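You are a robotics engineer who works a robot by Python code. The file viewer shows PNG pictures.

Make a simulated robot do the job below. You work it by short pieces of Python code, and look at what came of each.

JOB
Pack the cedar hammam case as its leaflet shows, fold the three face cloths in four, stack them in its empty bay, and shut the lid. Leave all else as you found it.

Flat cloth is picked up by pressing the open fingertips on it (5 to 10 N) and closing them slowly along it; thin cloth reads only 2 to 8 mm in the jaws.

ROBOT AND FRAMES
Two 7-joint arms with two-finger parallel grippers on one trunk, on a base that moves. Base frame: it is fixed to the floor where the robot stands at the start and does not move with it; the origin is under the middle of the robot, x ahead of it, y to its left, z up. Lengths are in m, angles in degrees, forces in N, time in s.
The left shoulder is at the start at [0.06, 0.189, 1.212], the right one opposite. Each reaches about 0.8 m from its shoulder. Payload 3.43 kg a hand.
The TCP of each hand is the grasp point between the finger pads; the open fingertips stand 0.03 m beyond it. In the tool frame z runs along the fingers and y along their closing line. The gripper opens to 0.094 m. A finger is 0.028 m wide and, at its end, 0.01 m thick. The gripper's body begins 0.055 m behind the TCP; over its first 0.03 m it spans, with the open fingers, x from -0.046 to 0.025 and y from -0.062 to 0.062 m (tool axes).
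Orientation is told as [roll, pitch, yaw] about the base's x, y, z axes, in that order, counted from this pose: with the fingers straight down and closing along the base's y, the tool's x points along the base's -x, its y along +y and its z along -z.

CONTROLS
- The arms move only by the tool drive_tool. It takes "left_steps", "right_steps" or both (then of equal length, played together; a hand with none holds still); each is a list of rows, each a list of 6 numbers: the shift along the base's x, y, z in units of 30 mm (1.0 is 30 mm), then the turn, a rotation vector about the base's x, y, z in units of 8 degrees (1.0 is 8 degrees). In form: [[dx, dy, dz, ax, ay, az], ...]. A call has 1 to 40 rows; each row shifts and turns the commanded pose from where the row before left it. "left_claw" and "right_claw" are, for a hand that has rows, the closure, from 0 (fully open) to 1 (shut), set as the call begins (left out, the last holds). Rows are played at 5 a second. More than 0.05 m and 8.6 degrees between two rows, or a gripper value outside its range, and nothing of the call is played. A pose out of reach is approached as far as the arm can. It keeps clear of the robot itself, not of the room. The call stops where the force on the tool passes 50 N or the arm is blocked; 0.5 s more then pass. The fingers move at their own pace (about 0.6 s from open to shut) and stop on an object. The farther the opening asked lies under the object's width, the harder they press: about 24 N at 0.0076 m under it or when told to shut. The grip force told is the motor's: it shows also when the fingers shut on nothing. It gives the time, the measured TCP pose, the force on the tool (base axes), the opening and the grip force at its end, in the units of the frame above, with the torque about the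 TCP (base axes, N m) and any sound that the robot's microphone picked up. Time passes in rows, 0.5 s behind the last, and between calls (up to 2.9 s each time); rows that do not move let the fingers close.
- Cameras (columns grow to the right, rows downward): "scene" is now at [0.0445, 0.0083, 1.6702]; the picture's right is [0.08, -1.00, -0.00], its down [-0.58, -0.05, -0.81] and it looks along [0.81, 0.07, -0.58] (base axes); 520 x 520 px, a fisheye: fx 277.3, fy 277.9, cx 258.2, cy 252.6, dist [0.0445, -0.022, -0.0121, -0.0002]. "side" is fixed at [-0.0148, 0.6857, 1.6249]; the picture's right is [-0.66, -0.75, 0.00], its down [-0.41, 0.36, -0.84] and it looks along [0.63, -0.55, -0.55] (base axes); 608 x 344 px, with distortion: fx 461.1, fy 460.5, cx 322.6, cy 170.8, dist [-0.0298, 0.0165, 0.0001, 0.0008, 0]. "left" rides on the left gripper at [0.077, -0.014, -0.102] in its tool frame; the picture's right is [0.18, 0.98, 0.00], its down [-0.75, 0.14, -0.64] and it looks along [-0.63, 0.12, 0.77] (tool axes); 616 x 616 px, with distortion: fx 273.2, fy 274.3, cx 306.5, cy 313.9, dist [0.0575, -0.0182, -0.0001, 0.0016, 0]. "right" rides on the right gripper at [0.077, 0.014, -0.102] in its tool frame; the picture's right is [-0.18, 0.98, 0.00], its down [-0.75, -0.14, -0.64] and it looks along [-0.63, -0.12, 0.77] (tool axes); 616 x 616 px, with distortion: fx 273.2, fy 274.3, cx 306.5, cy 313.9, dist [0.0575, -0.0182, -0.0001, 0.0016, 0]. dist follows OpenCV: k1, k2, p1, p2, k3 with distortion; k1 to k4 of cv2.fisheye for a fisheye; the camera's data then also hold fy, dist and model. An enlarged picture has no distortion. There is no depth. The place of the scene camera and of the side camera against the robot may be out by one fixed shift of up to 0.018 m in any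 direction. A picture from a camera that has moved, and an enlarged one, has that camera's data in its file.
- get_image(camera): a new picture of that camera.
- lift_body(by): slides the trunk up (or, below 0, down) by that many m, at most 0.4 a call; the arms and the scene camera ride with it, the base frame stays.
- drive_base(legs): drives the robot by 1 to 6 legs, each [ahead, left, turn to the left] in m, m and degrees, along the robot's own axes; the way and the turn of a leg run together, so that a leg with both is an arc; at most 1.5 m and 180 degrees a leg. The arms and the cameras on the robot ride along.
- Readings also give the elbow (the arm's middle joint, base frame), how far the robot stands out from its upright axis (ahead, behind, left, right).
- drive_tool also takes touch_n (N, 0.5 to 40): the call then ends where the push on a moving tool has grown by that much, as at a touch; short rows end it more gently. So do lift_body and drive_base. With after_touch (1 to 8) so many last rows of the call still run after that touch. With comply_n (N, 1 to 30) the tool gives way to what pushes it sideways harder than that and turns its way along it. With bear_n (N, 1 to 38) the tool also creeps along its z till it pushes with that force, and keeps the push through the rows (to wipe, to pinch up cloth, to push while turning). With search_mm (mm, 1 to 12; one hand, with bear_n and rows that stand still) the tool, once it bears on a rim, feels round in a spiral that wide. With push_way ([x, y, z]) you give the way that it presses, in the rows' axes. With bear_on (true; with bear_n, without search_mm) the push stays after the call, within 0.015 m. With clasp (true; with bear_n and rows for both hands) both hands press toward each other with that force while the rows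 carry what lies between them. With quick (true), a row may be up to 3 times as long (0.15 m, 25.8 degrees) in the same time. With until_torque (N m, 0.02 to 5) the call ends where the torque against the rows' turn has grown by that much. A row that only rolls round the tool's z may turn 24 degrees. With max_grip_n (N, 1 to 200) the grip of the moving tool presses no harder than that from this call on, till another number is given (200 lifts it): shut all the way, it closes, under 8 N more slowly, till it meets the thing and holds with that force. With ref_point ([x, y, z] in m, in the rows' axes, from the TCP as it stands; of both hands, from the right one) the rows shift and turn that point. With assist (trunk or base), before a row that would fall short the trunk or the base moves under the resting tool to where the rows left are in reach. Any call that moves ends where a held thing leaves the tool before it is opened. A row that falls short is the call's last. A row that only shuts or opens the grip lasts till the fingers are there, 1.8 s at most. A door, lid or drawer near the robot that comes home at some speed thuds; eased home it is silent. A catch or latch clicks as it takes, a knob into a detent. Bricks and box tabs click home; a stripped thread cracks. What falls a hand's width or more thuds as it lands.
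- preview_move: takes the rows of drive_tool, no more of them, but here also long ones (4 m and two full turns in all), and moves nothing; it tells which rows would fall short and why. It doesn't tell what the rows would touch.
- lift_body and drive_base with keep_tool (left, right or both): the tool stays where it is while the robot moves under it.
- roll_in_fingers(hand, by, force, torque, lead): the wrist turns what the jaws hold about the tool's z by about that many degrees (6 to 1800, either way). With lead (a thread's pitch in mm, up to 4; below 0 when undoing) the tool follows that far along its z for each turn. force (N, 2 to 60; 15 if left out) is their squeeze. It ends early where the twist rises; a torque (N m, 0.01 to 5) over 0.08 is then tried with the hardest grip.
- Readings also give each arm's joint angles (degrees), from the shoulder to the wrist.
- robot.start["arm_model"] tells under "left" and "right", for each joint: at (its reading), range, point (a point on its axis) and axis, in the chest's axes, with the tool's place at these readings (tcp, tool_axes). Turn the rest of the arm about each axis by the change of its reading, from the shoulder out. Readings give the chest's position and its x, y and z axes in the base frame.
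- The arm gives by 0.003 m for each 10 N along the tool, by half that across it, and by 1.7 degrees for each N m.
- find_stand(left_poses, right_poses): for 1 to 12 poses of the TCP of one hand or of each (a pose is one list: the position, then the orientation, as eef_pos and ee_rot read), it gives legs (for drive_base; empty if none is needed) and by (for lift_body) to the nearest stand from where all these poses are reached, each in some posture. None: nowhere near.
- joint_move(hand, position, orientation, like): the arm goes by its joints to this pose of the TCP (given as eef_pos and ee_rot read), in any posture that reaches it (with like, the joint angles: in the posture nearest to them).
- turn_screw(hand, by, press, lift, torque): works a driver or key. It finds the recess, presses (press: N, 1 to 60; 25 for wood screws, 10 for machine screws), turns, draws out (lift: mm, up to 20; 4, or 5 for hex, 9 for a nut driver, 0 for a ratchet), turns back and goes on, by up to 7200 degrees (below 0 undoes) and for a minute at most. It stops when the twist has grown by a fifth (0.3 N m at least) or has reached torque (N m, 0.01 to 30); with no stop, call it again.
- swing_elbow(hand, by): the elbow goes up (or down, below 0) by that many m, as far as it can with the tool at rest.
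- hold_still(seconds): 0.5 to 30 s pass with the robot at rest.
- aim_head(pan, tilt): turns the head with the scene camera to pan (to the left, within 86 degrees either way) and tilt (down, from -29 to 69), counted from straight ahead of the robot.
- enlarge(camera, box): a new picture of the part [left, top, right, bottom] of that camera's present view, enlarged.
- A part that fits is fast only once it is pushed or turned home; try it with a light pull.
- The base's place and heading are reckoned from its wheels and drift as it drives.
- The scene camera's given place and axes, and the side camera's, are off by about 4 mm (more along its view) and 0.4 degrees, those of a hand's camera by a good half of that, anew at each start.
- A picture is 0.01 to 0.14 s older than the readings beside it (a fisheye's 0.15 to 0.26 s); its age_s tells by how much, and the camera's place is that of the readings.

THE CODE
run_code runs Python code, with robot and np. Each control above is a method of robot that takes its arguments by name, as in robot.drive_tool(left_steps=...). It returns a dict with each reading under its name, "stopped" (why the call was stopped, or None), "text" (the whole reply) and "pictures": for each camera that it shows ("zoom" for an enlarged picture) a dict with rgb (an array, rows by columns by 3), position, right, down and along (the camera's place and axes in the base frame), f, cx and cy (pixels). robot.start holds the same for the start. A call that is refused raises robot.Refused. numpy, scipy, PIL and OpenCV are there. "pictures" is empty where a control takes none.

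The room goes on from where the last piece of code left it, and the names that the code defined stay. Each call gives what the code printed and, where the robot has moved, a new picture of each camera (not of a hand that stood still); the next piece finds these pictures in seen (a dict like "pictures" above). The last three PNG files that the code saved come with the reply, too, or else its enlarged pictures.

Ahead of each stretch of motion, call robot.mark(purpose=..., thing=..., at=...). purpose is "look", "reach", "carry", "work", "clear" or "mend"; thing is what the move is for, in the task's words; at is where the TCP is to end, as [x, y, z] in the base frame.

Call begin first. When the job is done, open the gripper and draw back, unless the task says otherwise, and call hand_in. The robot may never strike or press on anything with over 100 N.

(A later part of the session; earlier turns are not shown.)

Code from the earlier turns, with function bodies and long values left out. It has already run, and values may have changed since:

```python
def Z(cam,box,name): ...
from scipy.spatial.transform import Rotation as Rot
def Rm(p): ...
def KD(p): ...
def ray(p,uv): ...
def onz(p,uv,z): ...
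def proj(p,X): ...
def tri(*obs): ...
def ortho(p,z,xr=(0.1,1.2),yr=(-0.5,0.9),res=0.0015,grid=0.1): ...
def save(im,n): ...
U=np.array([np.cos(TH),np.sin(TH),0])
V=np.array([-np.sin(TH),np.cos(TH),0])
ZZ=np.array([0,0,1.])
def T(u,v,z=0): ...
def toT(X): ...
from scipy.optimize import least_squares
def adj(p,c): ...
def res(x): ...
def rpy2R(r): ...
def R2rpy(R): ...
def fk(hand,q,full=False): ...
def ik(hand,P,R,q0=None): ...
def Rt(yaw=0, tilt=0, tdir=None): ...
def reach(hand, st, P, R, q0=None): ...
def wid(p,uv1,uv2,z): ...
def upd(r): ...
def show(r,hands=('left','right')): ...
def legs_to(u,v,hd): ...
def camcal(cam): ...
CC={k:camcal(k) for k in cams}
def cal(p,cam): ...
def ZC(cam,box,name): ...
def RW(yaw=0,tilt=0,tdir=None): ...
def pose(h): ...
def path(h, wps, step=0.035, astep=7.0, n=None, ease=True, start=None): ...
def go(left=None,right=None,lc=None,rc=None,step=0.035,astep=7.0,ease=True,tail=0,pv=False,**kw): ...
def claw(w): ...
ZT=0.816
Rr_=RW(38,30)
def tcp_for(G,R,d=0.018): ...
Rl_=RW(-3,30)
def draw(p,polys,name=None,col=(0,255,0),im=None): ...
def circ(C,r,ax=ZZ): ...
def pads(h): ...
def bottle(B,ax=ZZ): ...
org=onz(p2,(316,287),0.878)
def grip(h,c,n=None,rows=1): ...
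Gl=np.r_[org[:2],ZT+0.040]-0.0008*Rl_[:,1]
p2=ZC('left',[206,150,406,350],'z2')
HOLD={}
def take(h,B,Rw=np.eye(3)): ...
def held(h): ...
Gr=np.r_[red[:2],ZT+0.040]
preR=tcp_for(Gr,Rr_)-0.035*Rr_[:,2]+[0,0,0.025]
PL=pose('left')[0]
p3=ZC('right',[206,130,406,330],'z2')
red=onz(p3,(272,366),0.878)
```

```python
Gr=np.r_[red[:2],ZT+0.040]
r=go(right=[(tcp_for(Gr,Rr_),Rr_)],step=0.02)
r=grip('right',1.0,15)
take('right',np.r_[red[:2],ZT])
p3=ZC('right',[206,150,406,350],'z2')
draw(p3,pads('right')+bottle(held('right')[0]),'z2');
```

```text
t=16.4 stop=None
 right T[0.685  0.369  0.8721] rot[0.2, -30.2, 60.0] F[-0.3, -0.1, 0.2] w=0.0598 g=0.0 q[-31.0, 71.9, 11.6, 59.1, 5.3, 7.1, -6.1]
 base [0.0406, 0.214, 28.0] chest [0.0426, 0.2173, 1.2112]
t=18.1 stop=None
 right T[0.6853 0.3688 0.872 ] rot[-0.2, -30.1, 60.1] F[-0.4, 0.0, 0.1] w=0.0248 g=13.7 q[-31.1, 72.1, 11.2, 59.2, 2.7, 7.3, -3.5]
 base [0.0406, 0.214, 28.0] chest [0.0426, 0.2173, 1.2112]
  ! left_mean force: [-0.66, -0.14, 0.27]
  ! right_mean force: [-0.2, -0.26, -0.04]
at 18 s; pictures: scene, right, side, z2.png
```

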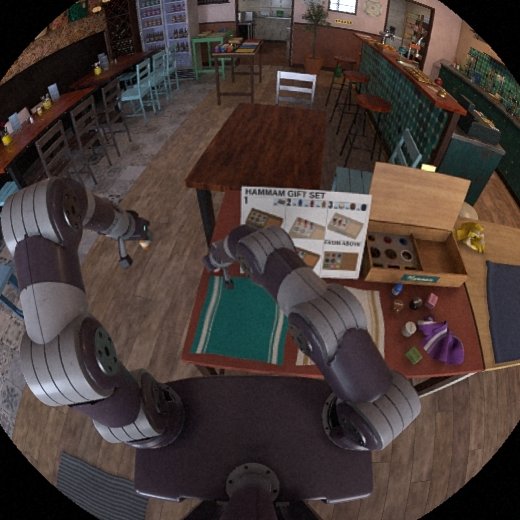

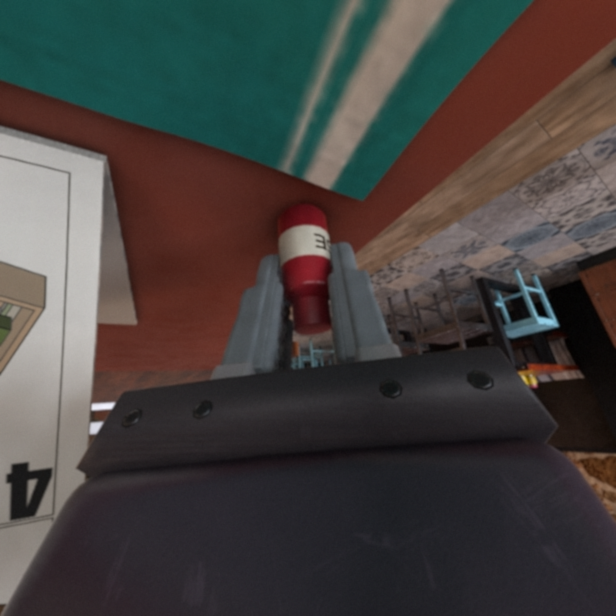

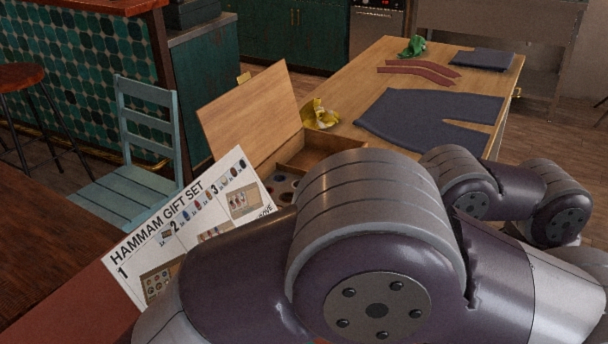

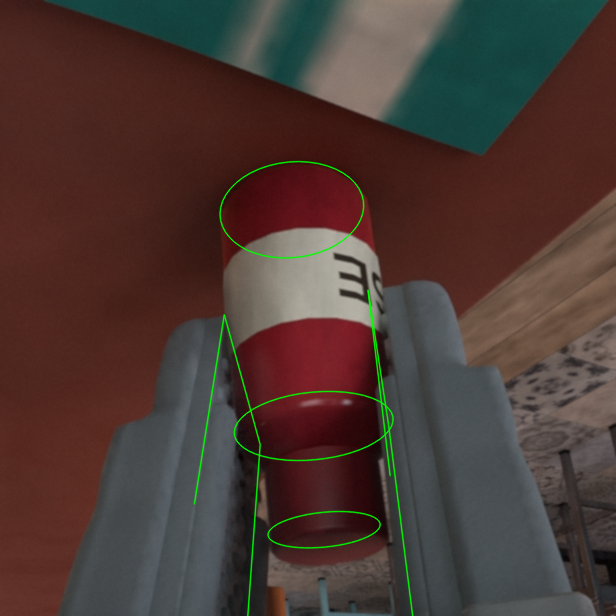

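```python
robot.mark(purpose='carry',thing='red and orange bottles',at=list(T(0.88,-0.272,0.89)))
PR=pose('right')[0]
r=go(right=[(PR+[0,0,0.06]-0.01*U,None),(T(0.62,0.22,1.02),RW(28,30)),(T(0.60,0.06,1.04),RW(14,30))],left=[(T(0.56,0.42,1.08),RW(3,30))],step=0.04)
L=legs_to(0.2,-0.27,22.2); print(L)
r=upd(robot.drive_base(legs=[[float(x) for x in l] for l in L])); show(r)
```

```text
t=21.8 stop=None
 left T[0.56   0.4197 1.0814] rot[0.3, -30.1, 24.9] F[-0.2, 0.1, -0.3] w=0.0248 g=13.5 q[1.2, -0.9, 41.0, 108.2, 47.4, 2.5, -51.1]
 right T[0.5994 0.0603 1.0399] rot[0.4, -30.3, 36.5] F[-0.3, -0.3, -0.6] w=0.0248 g=14.0 q[-0.2, 12.0, 33.0, 113.4, -28.3, -9.6, 20.8]
 base [0.0406, 0.214, 28.0] chest [0.0426, 0.2157, 1.2129]
[[0, 0, -5.800000000000001], [np.float64(0.08155172587756226), np.float64(-0.4527959692045091), 0]]
t=25.2 stop=None
 left T[ 0.6629 -0.0728  1.0808] rot[0.2, -30.1, 19.1] F[-0.3, -0.3, 0.0] w=0.0248 g=12.7 q[1.3, -1.3, 41.6, 107.9, 47.4, 2.5, -51.2]
 right T[ 0.6667 -0.4344  1.041 ] rot[-0.1, -30.2, 30.4] F[-0.4, -0.2, -0.4] w=0.0248 g=14.1 q[-0.7, 11.0, 34.4, 112.4, -25.9, -8.7, 19.1]
 base [0.2888, -0.1695, 22.1] chest [0.2871, -0.1672, 1.2131]
at 25 s; pictures: scene, right, left, side
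```

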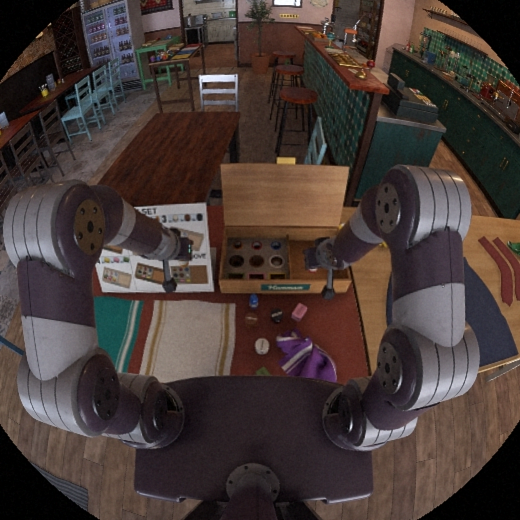

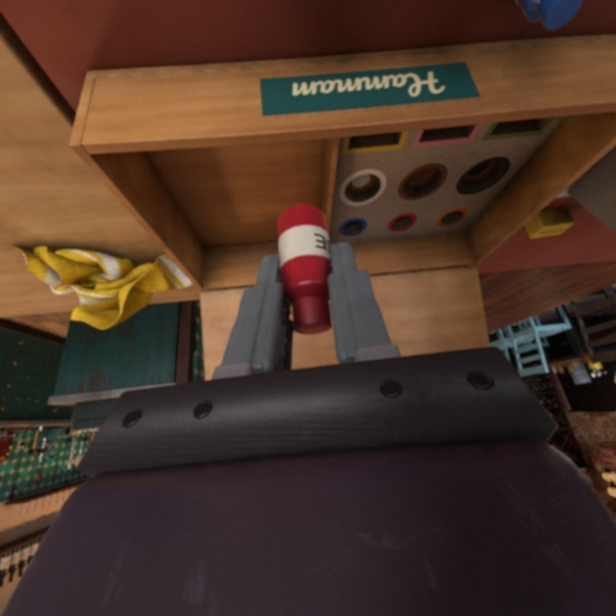

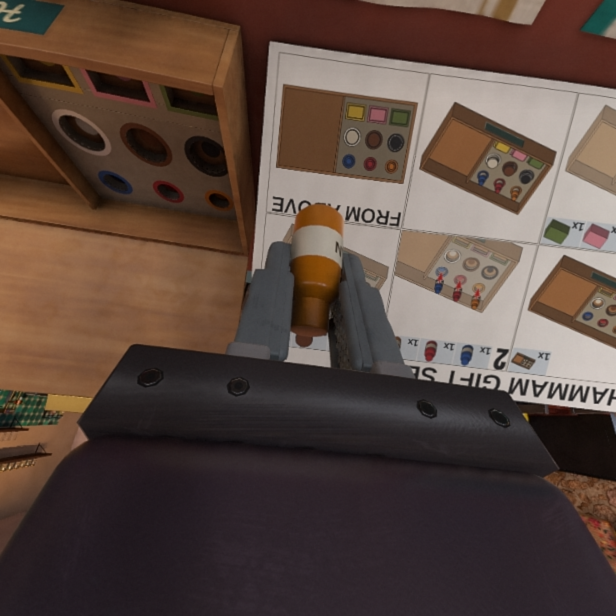

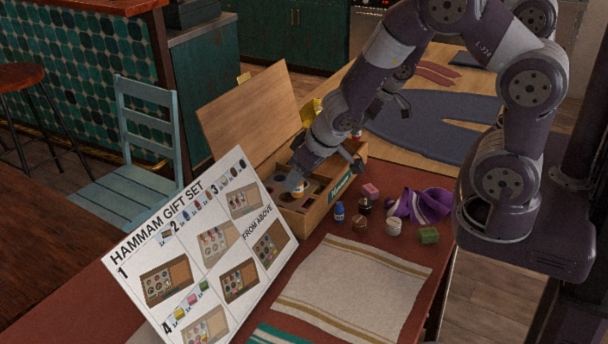

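```python
pa=ZC('right',[476,150,616,290],'z1')
pb=ZC('scene',[205,215,305,315],'z2')
pc=ZC('right',[325,110,525,250],'z3')
print(toT(onz(cal(seen['right'],'right'),(549,228),0.844)))
```

```text
[ 0.9288 -0.0344  0.844 ]
at 25 s; pictures: z1.png, z2.png, z3.png
```

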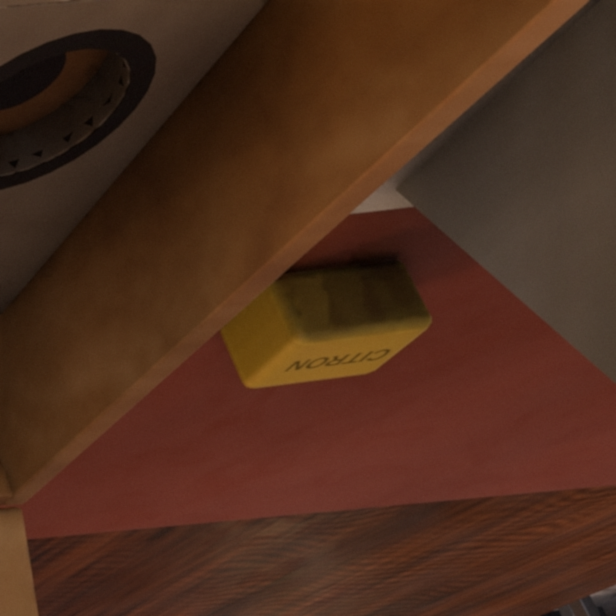

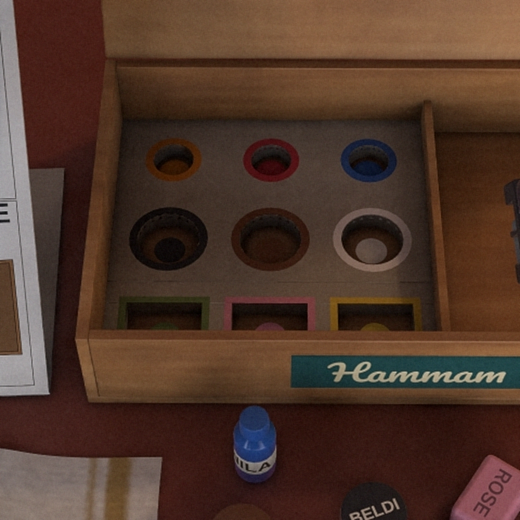

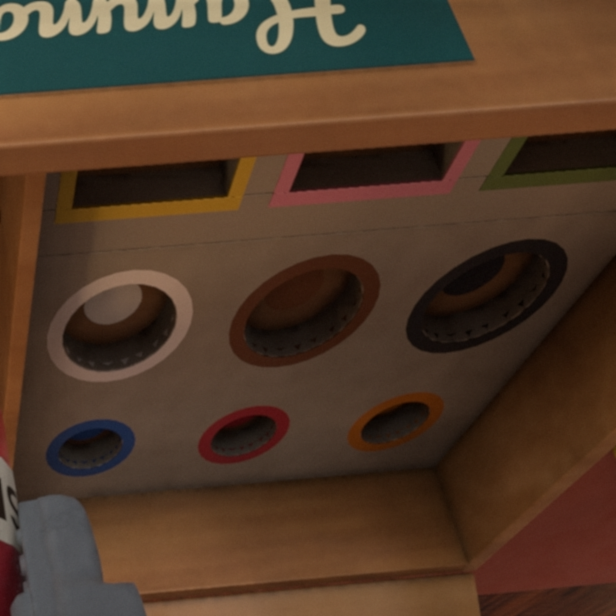

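```python
ZI=0.838
print('scene',toT(onz(pb,[(173.5,159),(271,160),(369,160.5),(168,239),(270,239),(372,240)],ZI)))
print('right',toT(onz(pc,[(396,422),(244,434.5),(90.5,447),(487,296),(305,310),(120,325)],ZI)))
for a_,b_ in zip([(173.5,159),(271,160),(369,160.5),(168,239),(270,239),(372,240)],[(396,422),(244,434.5),(90.5,447),(487,296),(305,310),(120,325)]):
    X,e=tri((pb,a_),(pc,b_)); print(toT(X),e)
pl=cal(seen['left'],'left'); print('left',toT(onz(pl,[(219,200),(168,191),(116,182),(206,155),(146,144),(83,132)],ZI)))
print('soap',toT(onz(pa,[(247,388),(375,372),(431,320),(297,338)],0.844)))
print('base plate',toT(onz(pb,[(64,168)],0.818)),toT(onz(pa,[(415,207)],0.818)), 'back edge',toT(onz(pa,[(30,540),(610,486)],0.816)))
```

```text
scene [[ 0.8939 -0.1983  0.838 ]
 [ 0.8928 -0.2703  0.838 ]
 [ 0.8922 -0.3427  0.838 ]
 [ 0.8208 -0.1975  0.838 ]
 [ 0.8207 -0.2697  0.838 ]
 [ 0.8197 -0.3418  0.838 ]]
right [[ 0.8856 -0.2055  0.838 ]
 [ 0.8851 -0.2778  0.838 ]
 [ 0.8846 -0.3502  0.838 ]
 [ 0.8116 -0.2052  0.838 ]
 [ 0.8109 -0.2772  0.838 ]
 [ 0.8106 -0.3496  0.838 ]]
[ 0.9    -0.1969  0.8287] [1.3, 1.3]
[ 0.9024 -0.2701  0.8256] [0.4, 0.4]
[ 0.9058 -0.3445  0.8219] [0.4, 0.4]
[ 0.8249 -0.196   0.8285] [2.4, 2.4]
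[ 0.828  -0.2688  0.8246] [2.2, 2.2]
[ 0.8331 -0.3429  0.818 ] [1.1, 1.1]
left [[ 0.8912 -0.2074  0.838 ]
 [ 0.8907 -0.2809  0.838 ]
 [ 0.8907 -0.3528  0.838 ]
 [ 0.816  -0.2087  0.838 ]
 [ 0.8163 -0.2798  0.838 ]
 [ 0.8159 -0.3509  0.838 ]]
soap [[ 0.9543 -0.0442  0.844 ]
 [ 0.9509  0.0026  0.844 ]
 [ 0.9194 -0.0037  0.844 ]
 [ 0.9233 -0.049   0.844 ]]
base plate [ 0.9016 -0.1143  0.818 ] [ 0.8903 -0.0241  0.818 ] back edge [[ 1.1335 -0.0166  0.816 ]
 [ 1.1313  0.2922  0.816 ]]
at 25 s; pictures: none, as the robot has not moved
```

```python
def tcp_held(h,B,R): return np.array(B)-R@HOLD[h][0]
def yawR(R,d): return Rot.from_euler('z',d,degrees=True).as_matrix()@R
Rr_=RW(14,30)
H=T(0.886,-0.278,ZI)
robot.mark(purpose='carry',thing='red bottle',at=list(tcp_held('right',H-[0,0,0.014],Rr_)))
r=go(right=[(tcp_held('right',H+[0,0,0.09]-0.04*U-0.02*V,Rr_),Rr_),(tcp_held('right',H+[0,0,0.018],Rr_),Rr_)])
p3=ZC('right',[226,120,386,280],'z2')
save(draw(p3,[circ(H,0.021),circ(H,0.015)]+bottle(held('right')[0])),'z3')
```

```text
t=28.3 stop=None
 right T[ 0.8782 -0.2833  0.9112] rot[-0.1, -30.0, 36.1] F[-0.4, 0.2, -0.8] w=0.0248 g=14.4 q[-15.9, 79.9, -7.2, 61.7, -4.1, 15.5, 5.7]
 base [0.2889, -0.1697, 22.1] chest [0.2891, -0.1682, 1.213]
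at 28 s; pictures: scene, right, side, z2.png, z3.png
```

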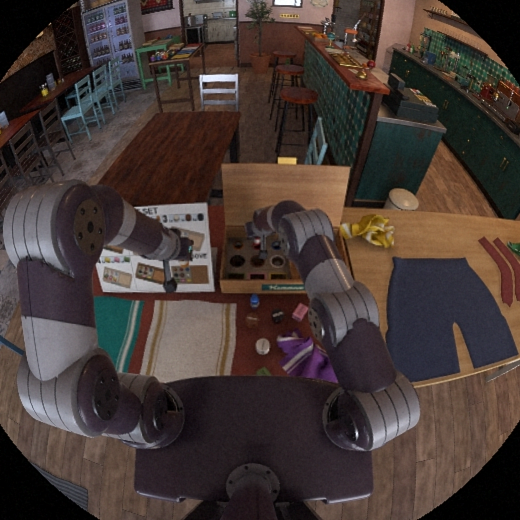

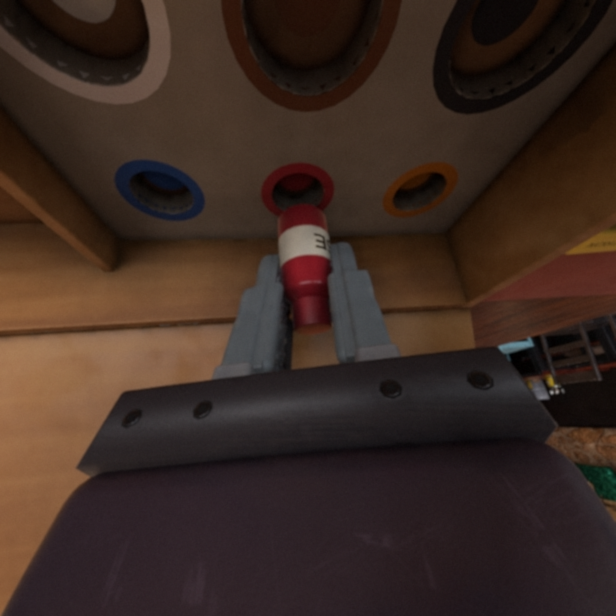

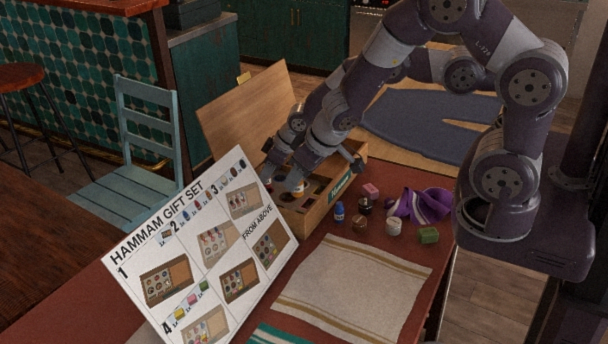

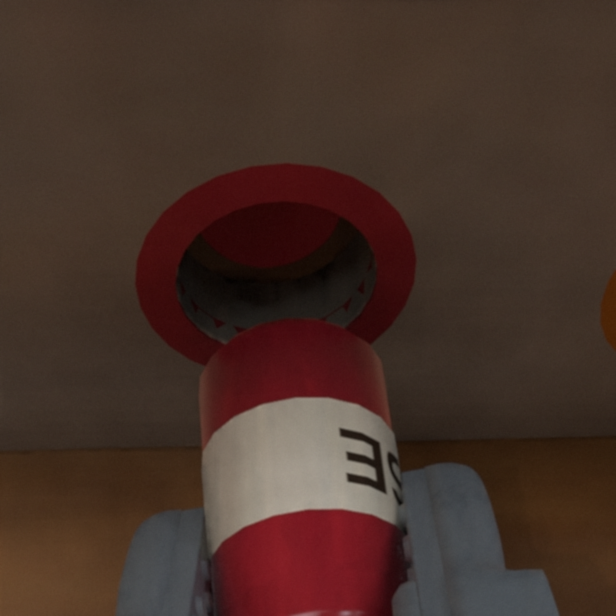

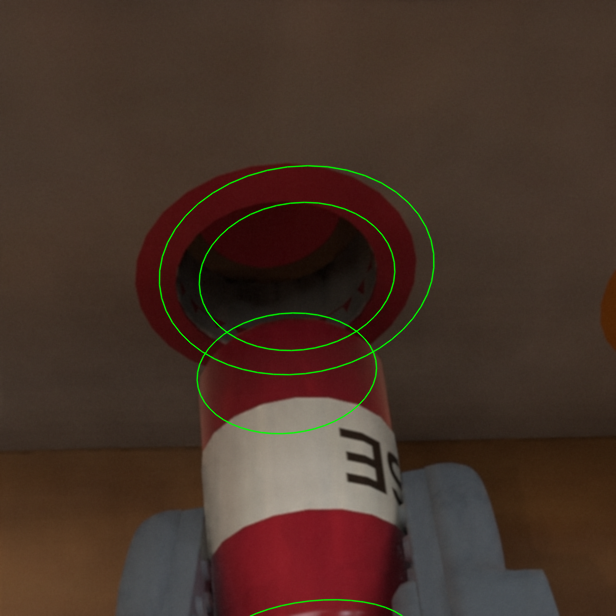

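```python
from scipy.ndimage import map_coordinates, gaussian_filter
def edge_pts(p,Q,rng=8,sig=1.0,minc=1.0):
    im=gaussian_filter(p['rgb'].astype(float),(sig,sig,0)); uv=proj(p,Q)
    t=np.gradient(uv,axis=0); n=np.c_[-t[:,1],t[:,0]]; n/=np.linalg.norm(n,axis=1,keepdims=True)
    s=np.arange(-rng,rng+.01,0.5); out=[];ok=[]
    Hh,W=im.shape[:2]
    for a,b in zip(uv,n):
        X=a+s[:,None]*b
        if X.min()<1 or X[:,0].max()>W-2 or X[:,1].max()>Hh-2: out.append(a);ok.append(False);continue
        c=np.stack([map_coordinates(im[...,k],[X[:,1],X[:,0]],order=1) for k in range(3)],1)
        g=np.linalg.norm(np.gradient(c,axis=0),axis=1)*2; i=int(np.argmax(g))
        out.append(X[i]); ok.append(g[i]>minc and 0<i<len(s)-1)
    return np.array(out),n,np.array(ok)
def fit(p,model,x0,rngs=(14,7,4),prior=None,sig=1.0,minc=1.0):
    x=np.array(x0,float)
    for rg in rngs:
        E=[edge_pts(p,Q,rg,sig,minc) for Q in model(x)]
        def f(y):
            r=[(((proj(p,Q)-e)*n).sum(1))[ok] for Q,(e,n,ok) in zip(model(y),E)]
            if prior is not None: r.append((y-np.array(x0))/np.array(prior))
            return np.concatenate(r)
        s=least_squares(f,x,loss='cauchy',f_scale=1.0,x_scale=0.001); x=s.x
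    return x,float(np.median(np.abs(s.fun))),len(s.fun)
def holes(x,rb=0.021,rj=0.028):
    c=np.array(x[:3]); a=x[3]; u=np.cos(a)*U+np.sin(a)*V; v=-np.sin(a)*U+np.cos(a)*V
    return [circ(c+k*0.072*v,rb) for k in(1,0,-1)]+[circ(c-0.072*u+k*0.072*v,rj) for k in(1,0,-1)]
pr=cal(seen['right'],'right')
x,e,n=fit(pr,lambda x:holes(x[:4],x[4],x[5]),np.r_[H-0.003*V,0,0.021,0.028],rngs=(5,3,2),sig=0.7); print(toT(x[:3]),x[3:],e,n)
save(draw(pr,holes(x[:4],x[4],x[5])),'z1')
xh=x
x,e,n=fit(p3,lambda x:[circ(x[:3],xh[4])],xh[:3],rngs=(8,4),prior=[1,1,1]); print(toT(x),e,n)
x,e,n=fit(p3,lambda x:[circ(np.r_[x[:2],xh[2]],x[2])],np.r_[xh[:2],0.015],rngs=(6,3),prior=[1,1,1]); print(toT(np.r_[x[:2],xh[2]]),x[2],e,n)
p4=ZC('right',[236,190,376,340],'z2')
```

```text
[ 0.882  -0.2818  0.8417] [-0.0062  0.0206  0.0276] 0.4261426242353846 221
[ 0.8814 -0.2818  0.8425] 0.39252224847063394 43
[ 0.8822 -0.2817  0.8417] 0.01481208579538345 0.3810936970681887 43
at 28 s; pictures: z1.png, z2.png
```

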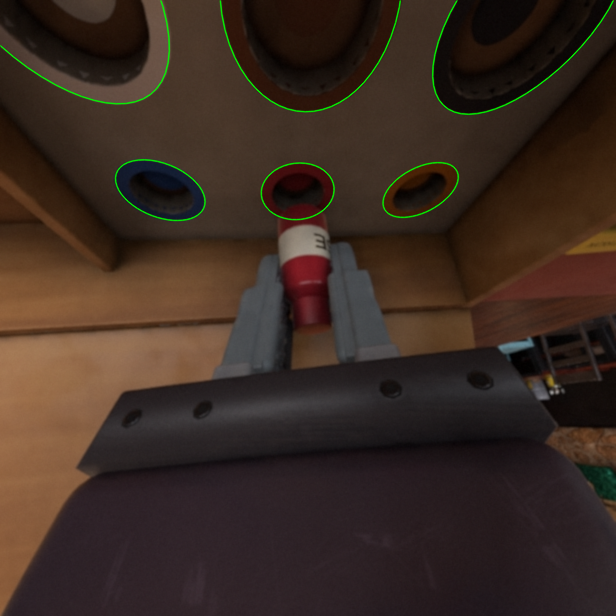

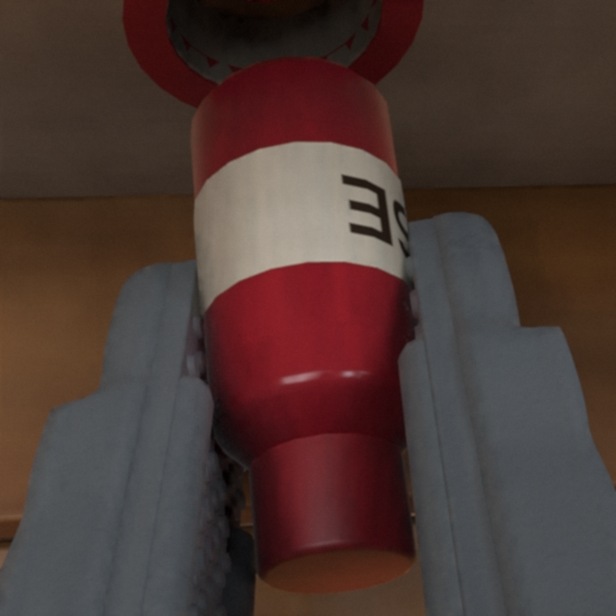

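```python
def arc(p,C,r,ax,half=70,n=21):
    d=np.array(p['position'])-C; d-=ax*(d@ax); d/=np.linalg.norm(d); e=np.cross(ax,d); t=np.radians(np.linspace(-half,half,n))[:,None]
    return C+r*(np.cos(t)*d+np.sin(t)*e)
def sil(p,B,r,ax,h0,h1,n=12):
    d=np.array(p['position'])-B; d-=ax*(d@ax); D=np.linalg.norm(d); d/=D; e=np.cross(ax,d); t=np.arccos(r/D); hs=np.linspace(h0,h1,n)[:,None]
    return [B+r*(np.cos(t)*d+s*np.sin(t)*e)+hs*ax for s in(1,-1)]
def bmodel(p,x,r=0.0134):
    B=np.array(x[:3]); ax=np.array([x[3],x[4],1.]); ax/=np.linalg.norm(ax)
    return [arc(p,B,r-0.0005,ax,55),arc(p,B+x[5]*ax,r+.0002,ax),arc(p,B+x[6]*ax,r+.0002,ax,55)]+sil(p,B,r,ax,0.002,0.010)+sil(p,B,r+.0002,ax,0.012,0.02)+sil(p,B,0.0095,ax,0.052,0.061)
B0=held('right')[0]
for rr in (0.013,0.0134,0.0138):
    x,e,n=fit(p4,lambda x:bmodel(p4,x,rr),np.r_[B0+[0,0,0.003]-0.002*U,0,0,0.0105,0.027],rngs=(20,10,5),prior=[1,1,1,0.01,0.01,1,1],sig=1.5,minc=0.6); print(rr,toT(x[:3]),x[3:],e,n)
    if rr==0.0134: xb=x
print(toT(B0))
save(draw(p4,bmodel(p4,xb)),'z1')
```

```text
0.013 [ 0.8801 -0.2814  0.8615] [0.0012 0.004  0.0128 0.029 ] 0.4264745517633224 133
0.0134 [ 0.8837 -0.2809  0.8587] [-0.006   0.003   0.0132  0.0299] 0.4232970177627718 136
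0.0138 [ 0.8874 -0.2804  0.8557] [-0.006  -0.0002  0.0136  0.0264] 0.4455757614776903 123
[ 0.8867 -0.281   0.8552]
at 28 s; pictures: z1.png
```

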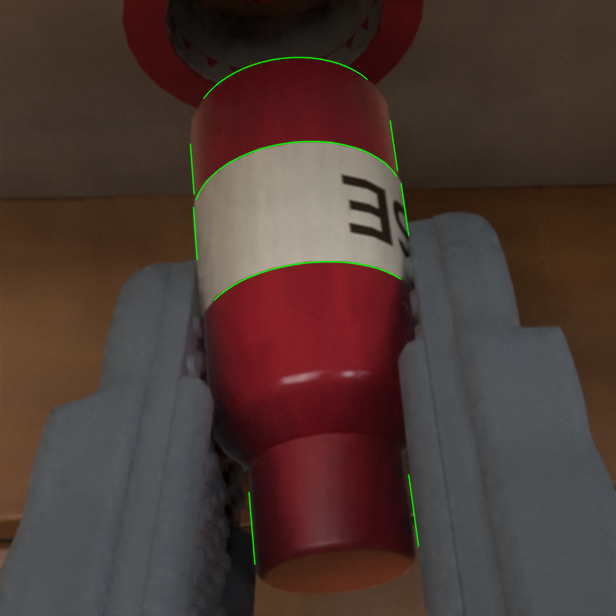

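```python
take('right',xb[:3])
HR=xh[:3].copy()
def down(h,dz,touch=4,step=0.008,first=None,**kw):
    n=int(np.ceil(dz/step)); rows=[] if first is None else [list(np.array(first)/0.03)+[0,0,0]]
    rows+=[[0,0,-dz/n/0.03,0,0,0]]*n
    r=upd(robot.drive_tool(**{h+'_steps':rows},touch_n=touch,**kw)); show(r,[h]); return r
d=HR-held('right')[0]; print(d)
r=down('right',0.034,touch=4,first=[d[0],d[1],-0.006])
print('bottom over rim',held('right')[0]-HR)
p4=ZC('right',[226,160,386,320],'z2')
```

```text
[-0.0012 -0.0015 -0.017 ]
t=30.4 stop=stopped in row 6 (right hand): the force on the tool changed by as much as was asked; the commanded pose now lies on the row's line, as far along as the tool got
 right T[ 0.8772 -0.2838  0.8799] rot[-0.2, -30.0, 36.1] F[0.8, -0.6, 0.9] w=0.0248 g=14.5 q[-15.9, 84.4, -6.6, 57.8, -4.9, 14.3, 6.5]
 base [0.2889, -0.1697, 22.1] chest [0.2889, -0.1684, 1.2129]
bottom over rim [ 0.0005  0.0006 -0.0143]
at 30 s; pictures: scene, right, side, z2.png
```

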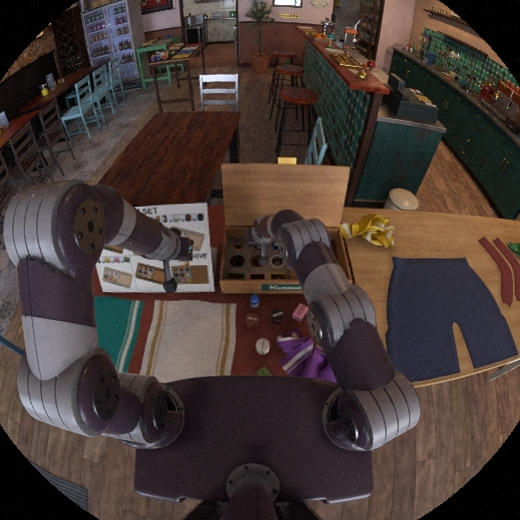

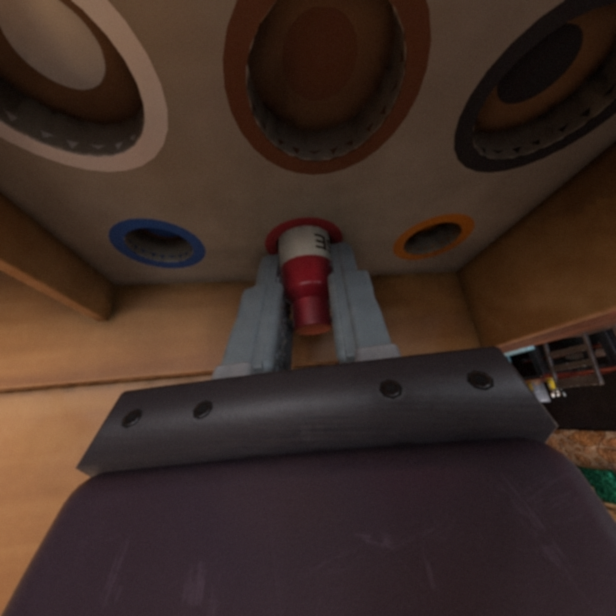

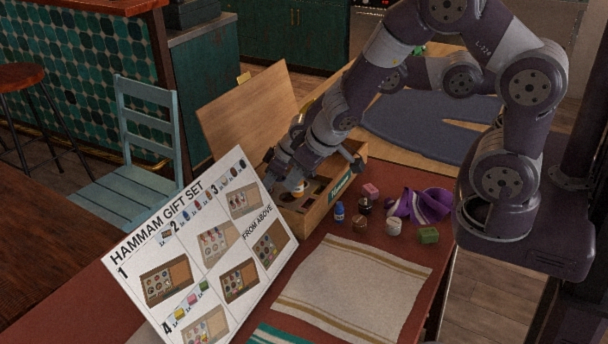

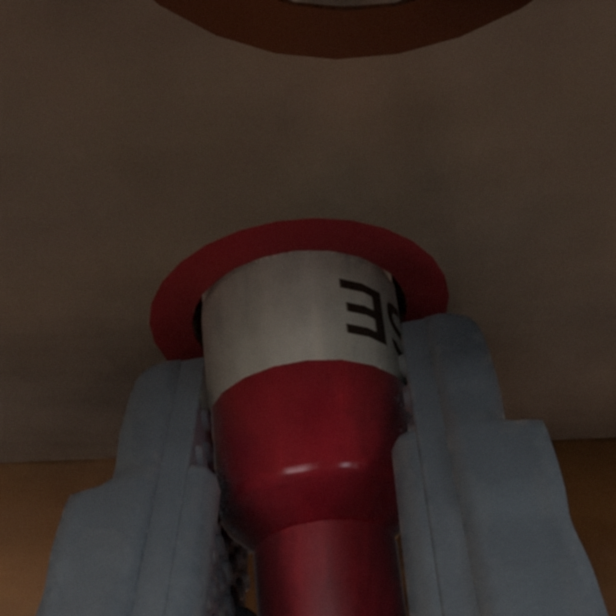

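```python
pbz=pb
nila=onz(pbz,(255,417),0.880)-0.008*V-0.004*U; print(toT(nila))
robot.mark(purpose='clear',thing='red bottle',at=list(pose('right')[0]+[0,0,0.08]))
r=grip('right',claw(0.055))
ZT=0.819
Rr_=RW(12,30); Gr=np.r_[nila[:2],ZT+0.037]
preR=tcp_for(Gr,Rr_)-0.035*Rr_[:,2]+[0,0,0.025]
robot.mark(purpose='reach',thing='blue bottle',at=list(tcp_for(Gr,Rr_)))
PR=pose('right')[0]
r=go(right=[(PR+[0,0,0.06]-0.02*U,None),(T(0.76,-0.28,0.975),Rr_),(T(0.65,-0.278,0.965),Rr_),(preR,Rr_)])
p3=ZC('right',[206,130,406,330],'z2')
def bottle(B,ax=ZZ): B=np.array(B); return [circ(B,.0133,ax),circ(B+.044*ax,.0133,ax),circ(B+.062*ax,.009,ax)]
draw(p3,bottle(np.r_[nila[:2],ZT]),'z2');
```

```text
[ 0.6517 -0.2688  0.88  ]
t=31.1 stop=None
 right T[ 0.8763 -0.2835  0.8803] rot[-0.2, -30.0, 36.1] F[-0.5, 0.2, -0.2] w=0.0547 g=0.0 q[-16.0, 84.2, -6.4, 58.2, -5.1, 14.1, 6.6]
 base [0.2889, -0.1697, 22.1] chest [0.2889, -0.1682, 1.213]
  ! left_mean force: [-0.57, -0.03, -0.39]
  ! right_mean force: [-0.02, -0.11, 0.39]
t=33.8 stop=None
 right T[ 0.6254 -0.2742  0.9271] rot[0.3, -30.2, 34.3] F[-0.2, 0.3, 0.1] w=0.0547 g=0.1 q[-30.9, -3.0, 96.0, 59.1, -96.8, 9.1, 113.2]
 base [0.2889, -0.1697, 22.1] chest [0.2881, -0.1688, 1.2112]
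at 34 s; pictures: scene, right, side, z2.png
```

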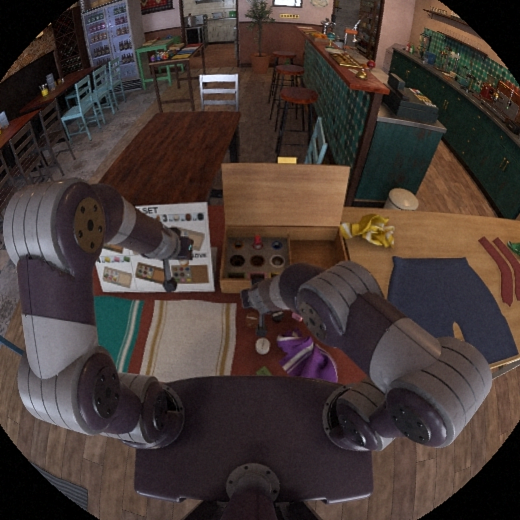

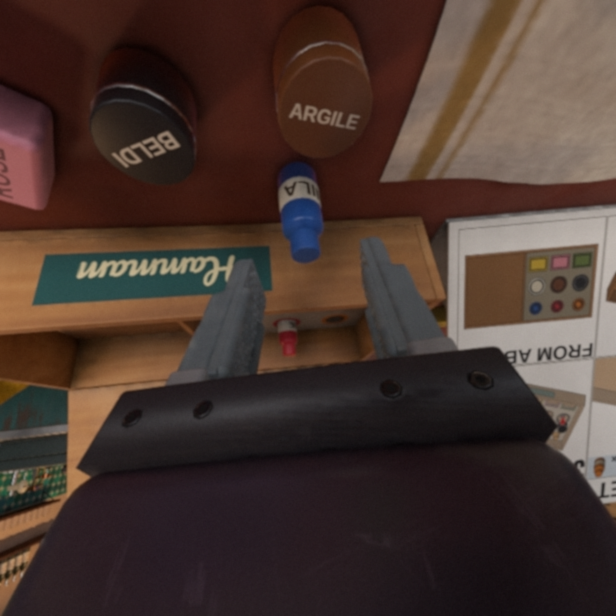

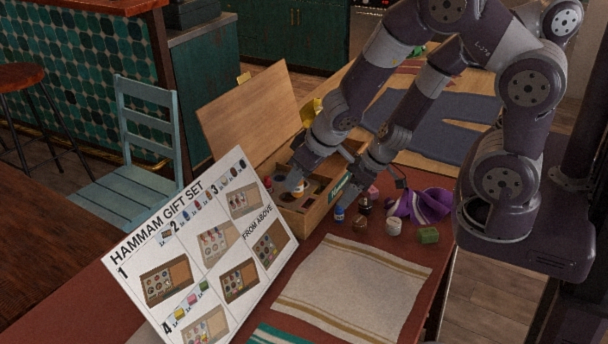

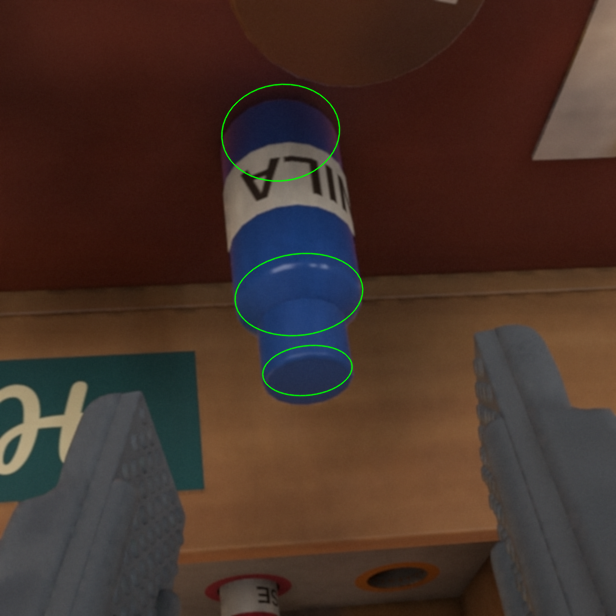

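```python
def bfit(p,B0,rngs=(20,10,5),prior=(1,1,1)):
    m=lambda x:bmodel(p,np.r_[x,0,0,0.0132,0.0299])[:7]
    x,e,n=fit(p,m,B0,rngs=rngs,prior=list(prior),sig=1.5,minc=0.6); print('bottle',toT(x),e,n); return x,m(x)
x,m=bfit(p3,np.r_[nila[:2],ZT]+0.004*U,rngs=(12,8,4))
save(draw(p3,m+bottle(x)),'z1')
```

```text
bottle [ 0.6551 -0.2689  0.8187] 0.8329137440682381 112
at 34 s; pictures: z1.png
```

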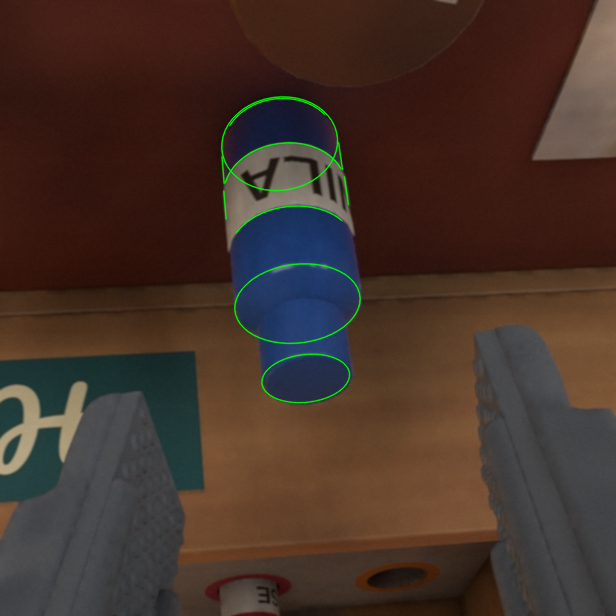

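```python
Bb=x.copy(); Gr=Bb+[0,0,0.038]+0.001*U
r=go(right=[(tcp_for(Gr,Rr_),Rr_)],step=0.02)
r=grip('right',1.0,15)
p4=ZC('right',[236,190,376,340],'z2')
xb,m=bfit(p4,Bb); take('right',xb); print(HOLD['right'][0])
H=holes(xh[:4])[2].mean(0); H=xh[:3]-0.072*V+np.array([0,0,0]); print(toT(H))
Rr_=RW(9,30)
robot.mark(purpose='carry',thing='blue bottle',at=list(tcp_held('right',H-[0,0,0.014],Rr_)))
PR=pose('right')[0]
W=[(PR+[0,0,0.07]-0.004*U,None),(tcp_held('right',T(0.70,-0.285,0.935),Rr_),Rr_),(tcp_held('right',H+[0,0,0.075]-0.04*U+0.01*V,Rr_),Rr_),(tcp_held('right',H+[0,0,0.015],Rr_),Rr_)]
go(right=W,pv=True)
```

```text
t=34.9 stop=None
 right T[ 0.6475 -0.2718  0.8717] rot[0.2, -29.9, 34.1] F[-0.6, -0.2, 0.0] w=0.0547 g=0.1 q[-29.4, 15.7, 92.8, 46.9, -116.8, 9.4, 132.3]
 base [0.2889, -0.1697, 22.1] chest [0.2883, -0.1686, 1.2112]
t=36.6 stop=None
 right T[ 0.6476 -0.2713  0.8721] rot[0.2, -29.6, 34.1] F[-0.4, -0.3, -0.1] w=0.0248 g=14.0 q[-29.5, 16.1, 91.6, 47.8, -115.9, 9.4, 131.6]
 base [0.2889, -0.1697, 22.1] chest [0.2883, -0.1687, 1.2112]
  ! left_mean force: [-0.34, 0.46, -0.05]
  ! right_mean force: [-0.25, -0.22, 0.16]
bottle [ 0.6543 -0.2685  0.8205] 0.5020478231015254 106
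[0.0193 0.0011 0.0484]
[ 0.882  -0.3538  0.8417]
12 every row is in reach
at 37 s; pictures: scene, right, side, z2.png
```

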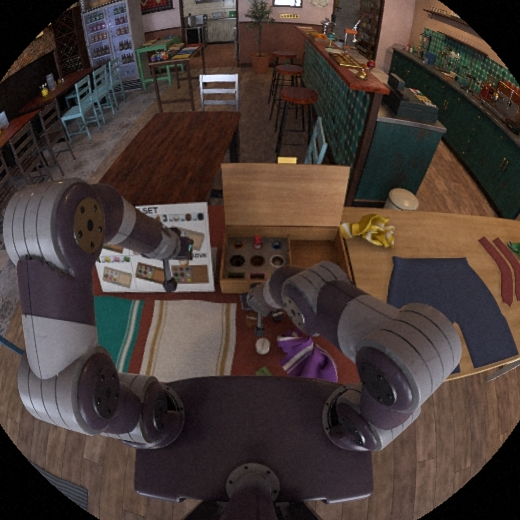

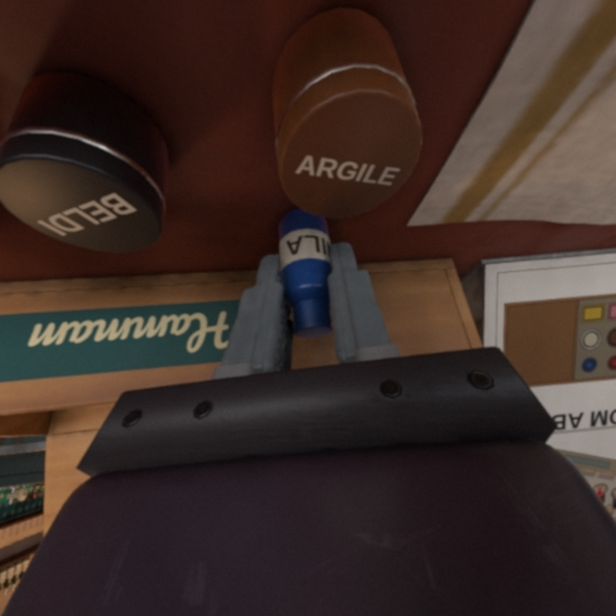

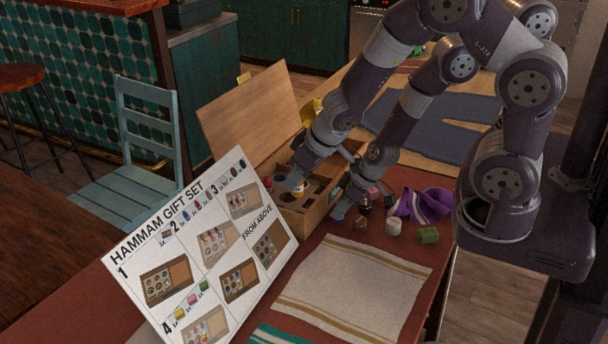

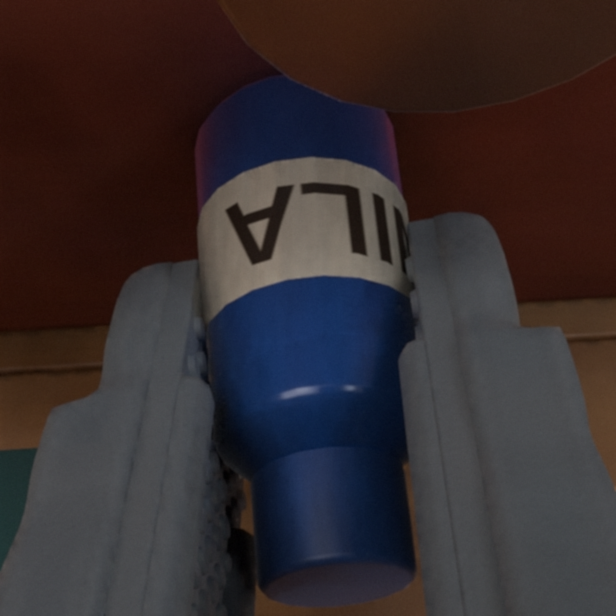

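```python
W[0]=(PR+[0,0,0.085]-0.004*U,None)
r=go(right=W)
pr=cal(r['pictures']['right'],'right')
def hfit(p,c0,idx,rngs=(6,3,2)):
    m=lambda x:[holes(np.r_[x,-0.0062],0.0206,0.0276)[i] for i in idx]
    x,e,n=fit(p,m,c0,rngs=rngs,sig=0.7); print('red hole',toT(x),e,n); return x,m(x)
c,m=hfit(pr,xh[:3],[0,2,4,5]); save(draw(pr,m),'z1')
p4=ZC('right',[236,190,376,340],'z2'); xb,m=bfit(p4,held('right')[0],rngs=(8,4))
print(toT(held('right')[0]))
```

```text
t=39.9 stop=None
 right T[ 0.8746 -0.3568  0.9086] rot[-0.2, -30.4, 31.4] F[-0.1, -0.2, -0.6] w=0.0248 g=13.7 q[-9.2, 90.1, -27.9, 78.0, -1.3, 9.2, 1.2]
 base [0.2889, -0.1697, 22.1] chest [0.289, -0.1684, 1.2296]
Traceback (most recent call last):
  File "code36", line 4, in <module>
    pr=cal(r['pictures']['right'],'right')
           ~~~~~~~~~~~~~^^^^^^^^^
KeyError: 'right'
at 40 s; pictures: scene, right, side
```

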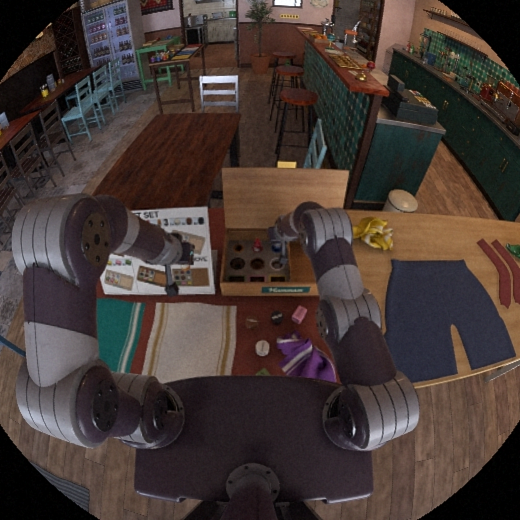

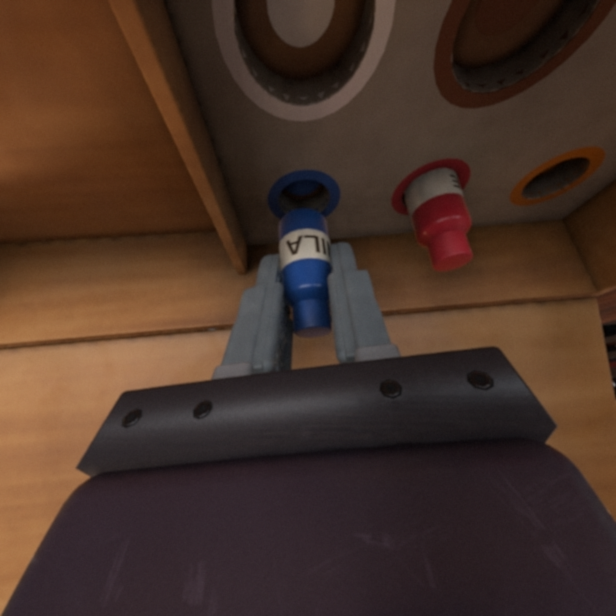

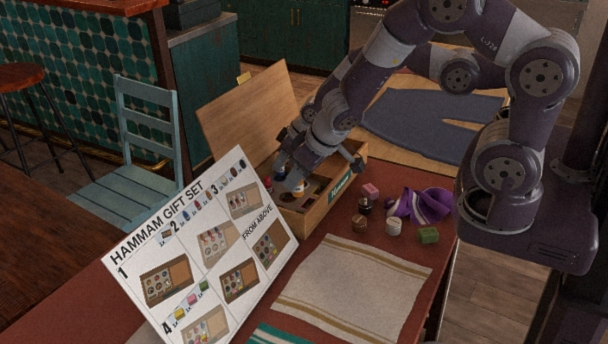

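```python
def pic(cam):
    r=robot.get_image(camera=cam); return cal(r['pictures'][cam],cam)
pr=pic('right')
def hfit(p,c0,idx,rngs=(6,3,2)):
    m=lambda x:[holes(np.r_[x,-0.0062],0.0206,0.0276)[i] for i in idx]
    x,e,n=fit(p,m,c0,rngs=rngs,sig=0.7); print('red hole',toT(x),e,n); return x,m(x)
c,m=hfit(pr,xh[:3],[0,2,4,5]); save(draw(pr,m),'z1')
p4=ZC('right',[236,190,376,340],'z2'); xb,m=bfit(p4,held('right')[0],rngs=(8,4))
print(toT(held('right')[0]))
```

```text
red hole [ 0.881  -0.2803  0.8412] 0.4440084103838027 146
bottle [ 0.8826 -0.3546  0.8562] 0.7514774608960011 112
[ 0.8822 -0.3546  0.8571]
at 40 s; pictures: z1.png, z2.png
```

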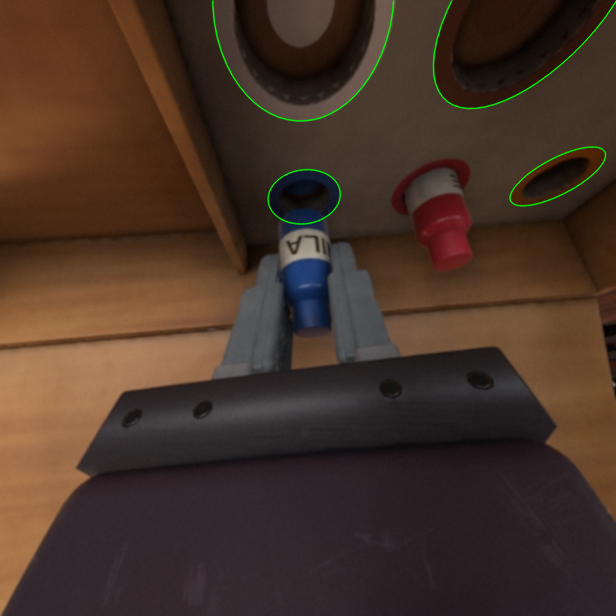

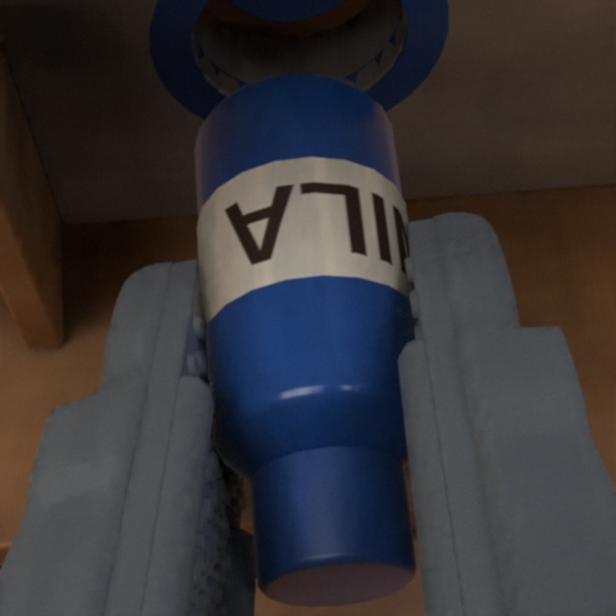

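```python
def hole(c,i,j):
    a=-0.0062; u=np.cos(a)*U+np.sin(a)*V; v=-np.sin(a)*U+np.cos(a)*V
    return np.array(c)-i*0.072*u+j*0.072*v
H=hole(c,0,-1); cR=c.copy()
d=H-held('right')[0]; print(d)
r=down('right',0.030,touch=4,first=[d[0],d[1],-0.005])
print('bottom over rim',toT(held('right')[0]-H))
```

```text
[-0.0024  0.0015 -0.0159]
t=42.0 stop=stopped in row 5 (right hand): the force on the tool changed by as much as was asked; the commanded pose now lies on the row's line, as far along as the tool got
 right T[ 0.8739 -0.3538  0.8788] rot[-0.3, -30.5, 31.4] F[0.5, 0.1, 0.4] w=0.0248 g=14.1 q[-9.5, 94.1, -26.2, 73.5, -3.2, 8.0, 3.4]
 base [0.2889, -0.1697, 22.1] chest [0.289, -0.1685, 1.2297]
bottom over rim [ 0.001   0.0007 -0.0139]
at 42 s; pictures: scene, right, side
```

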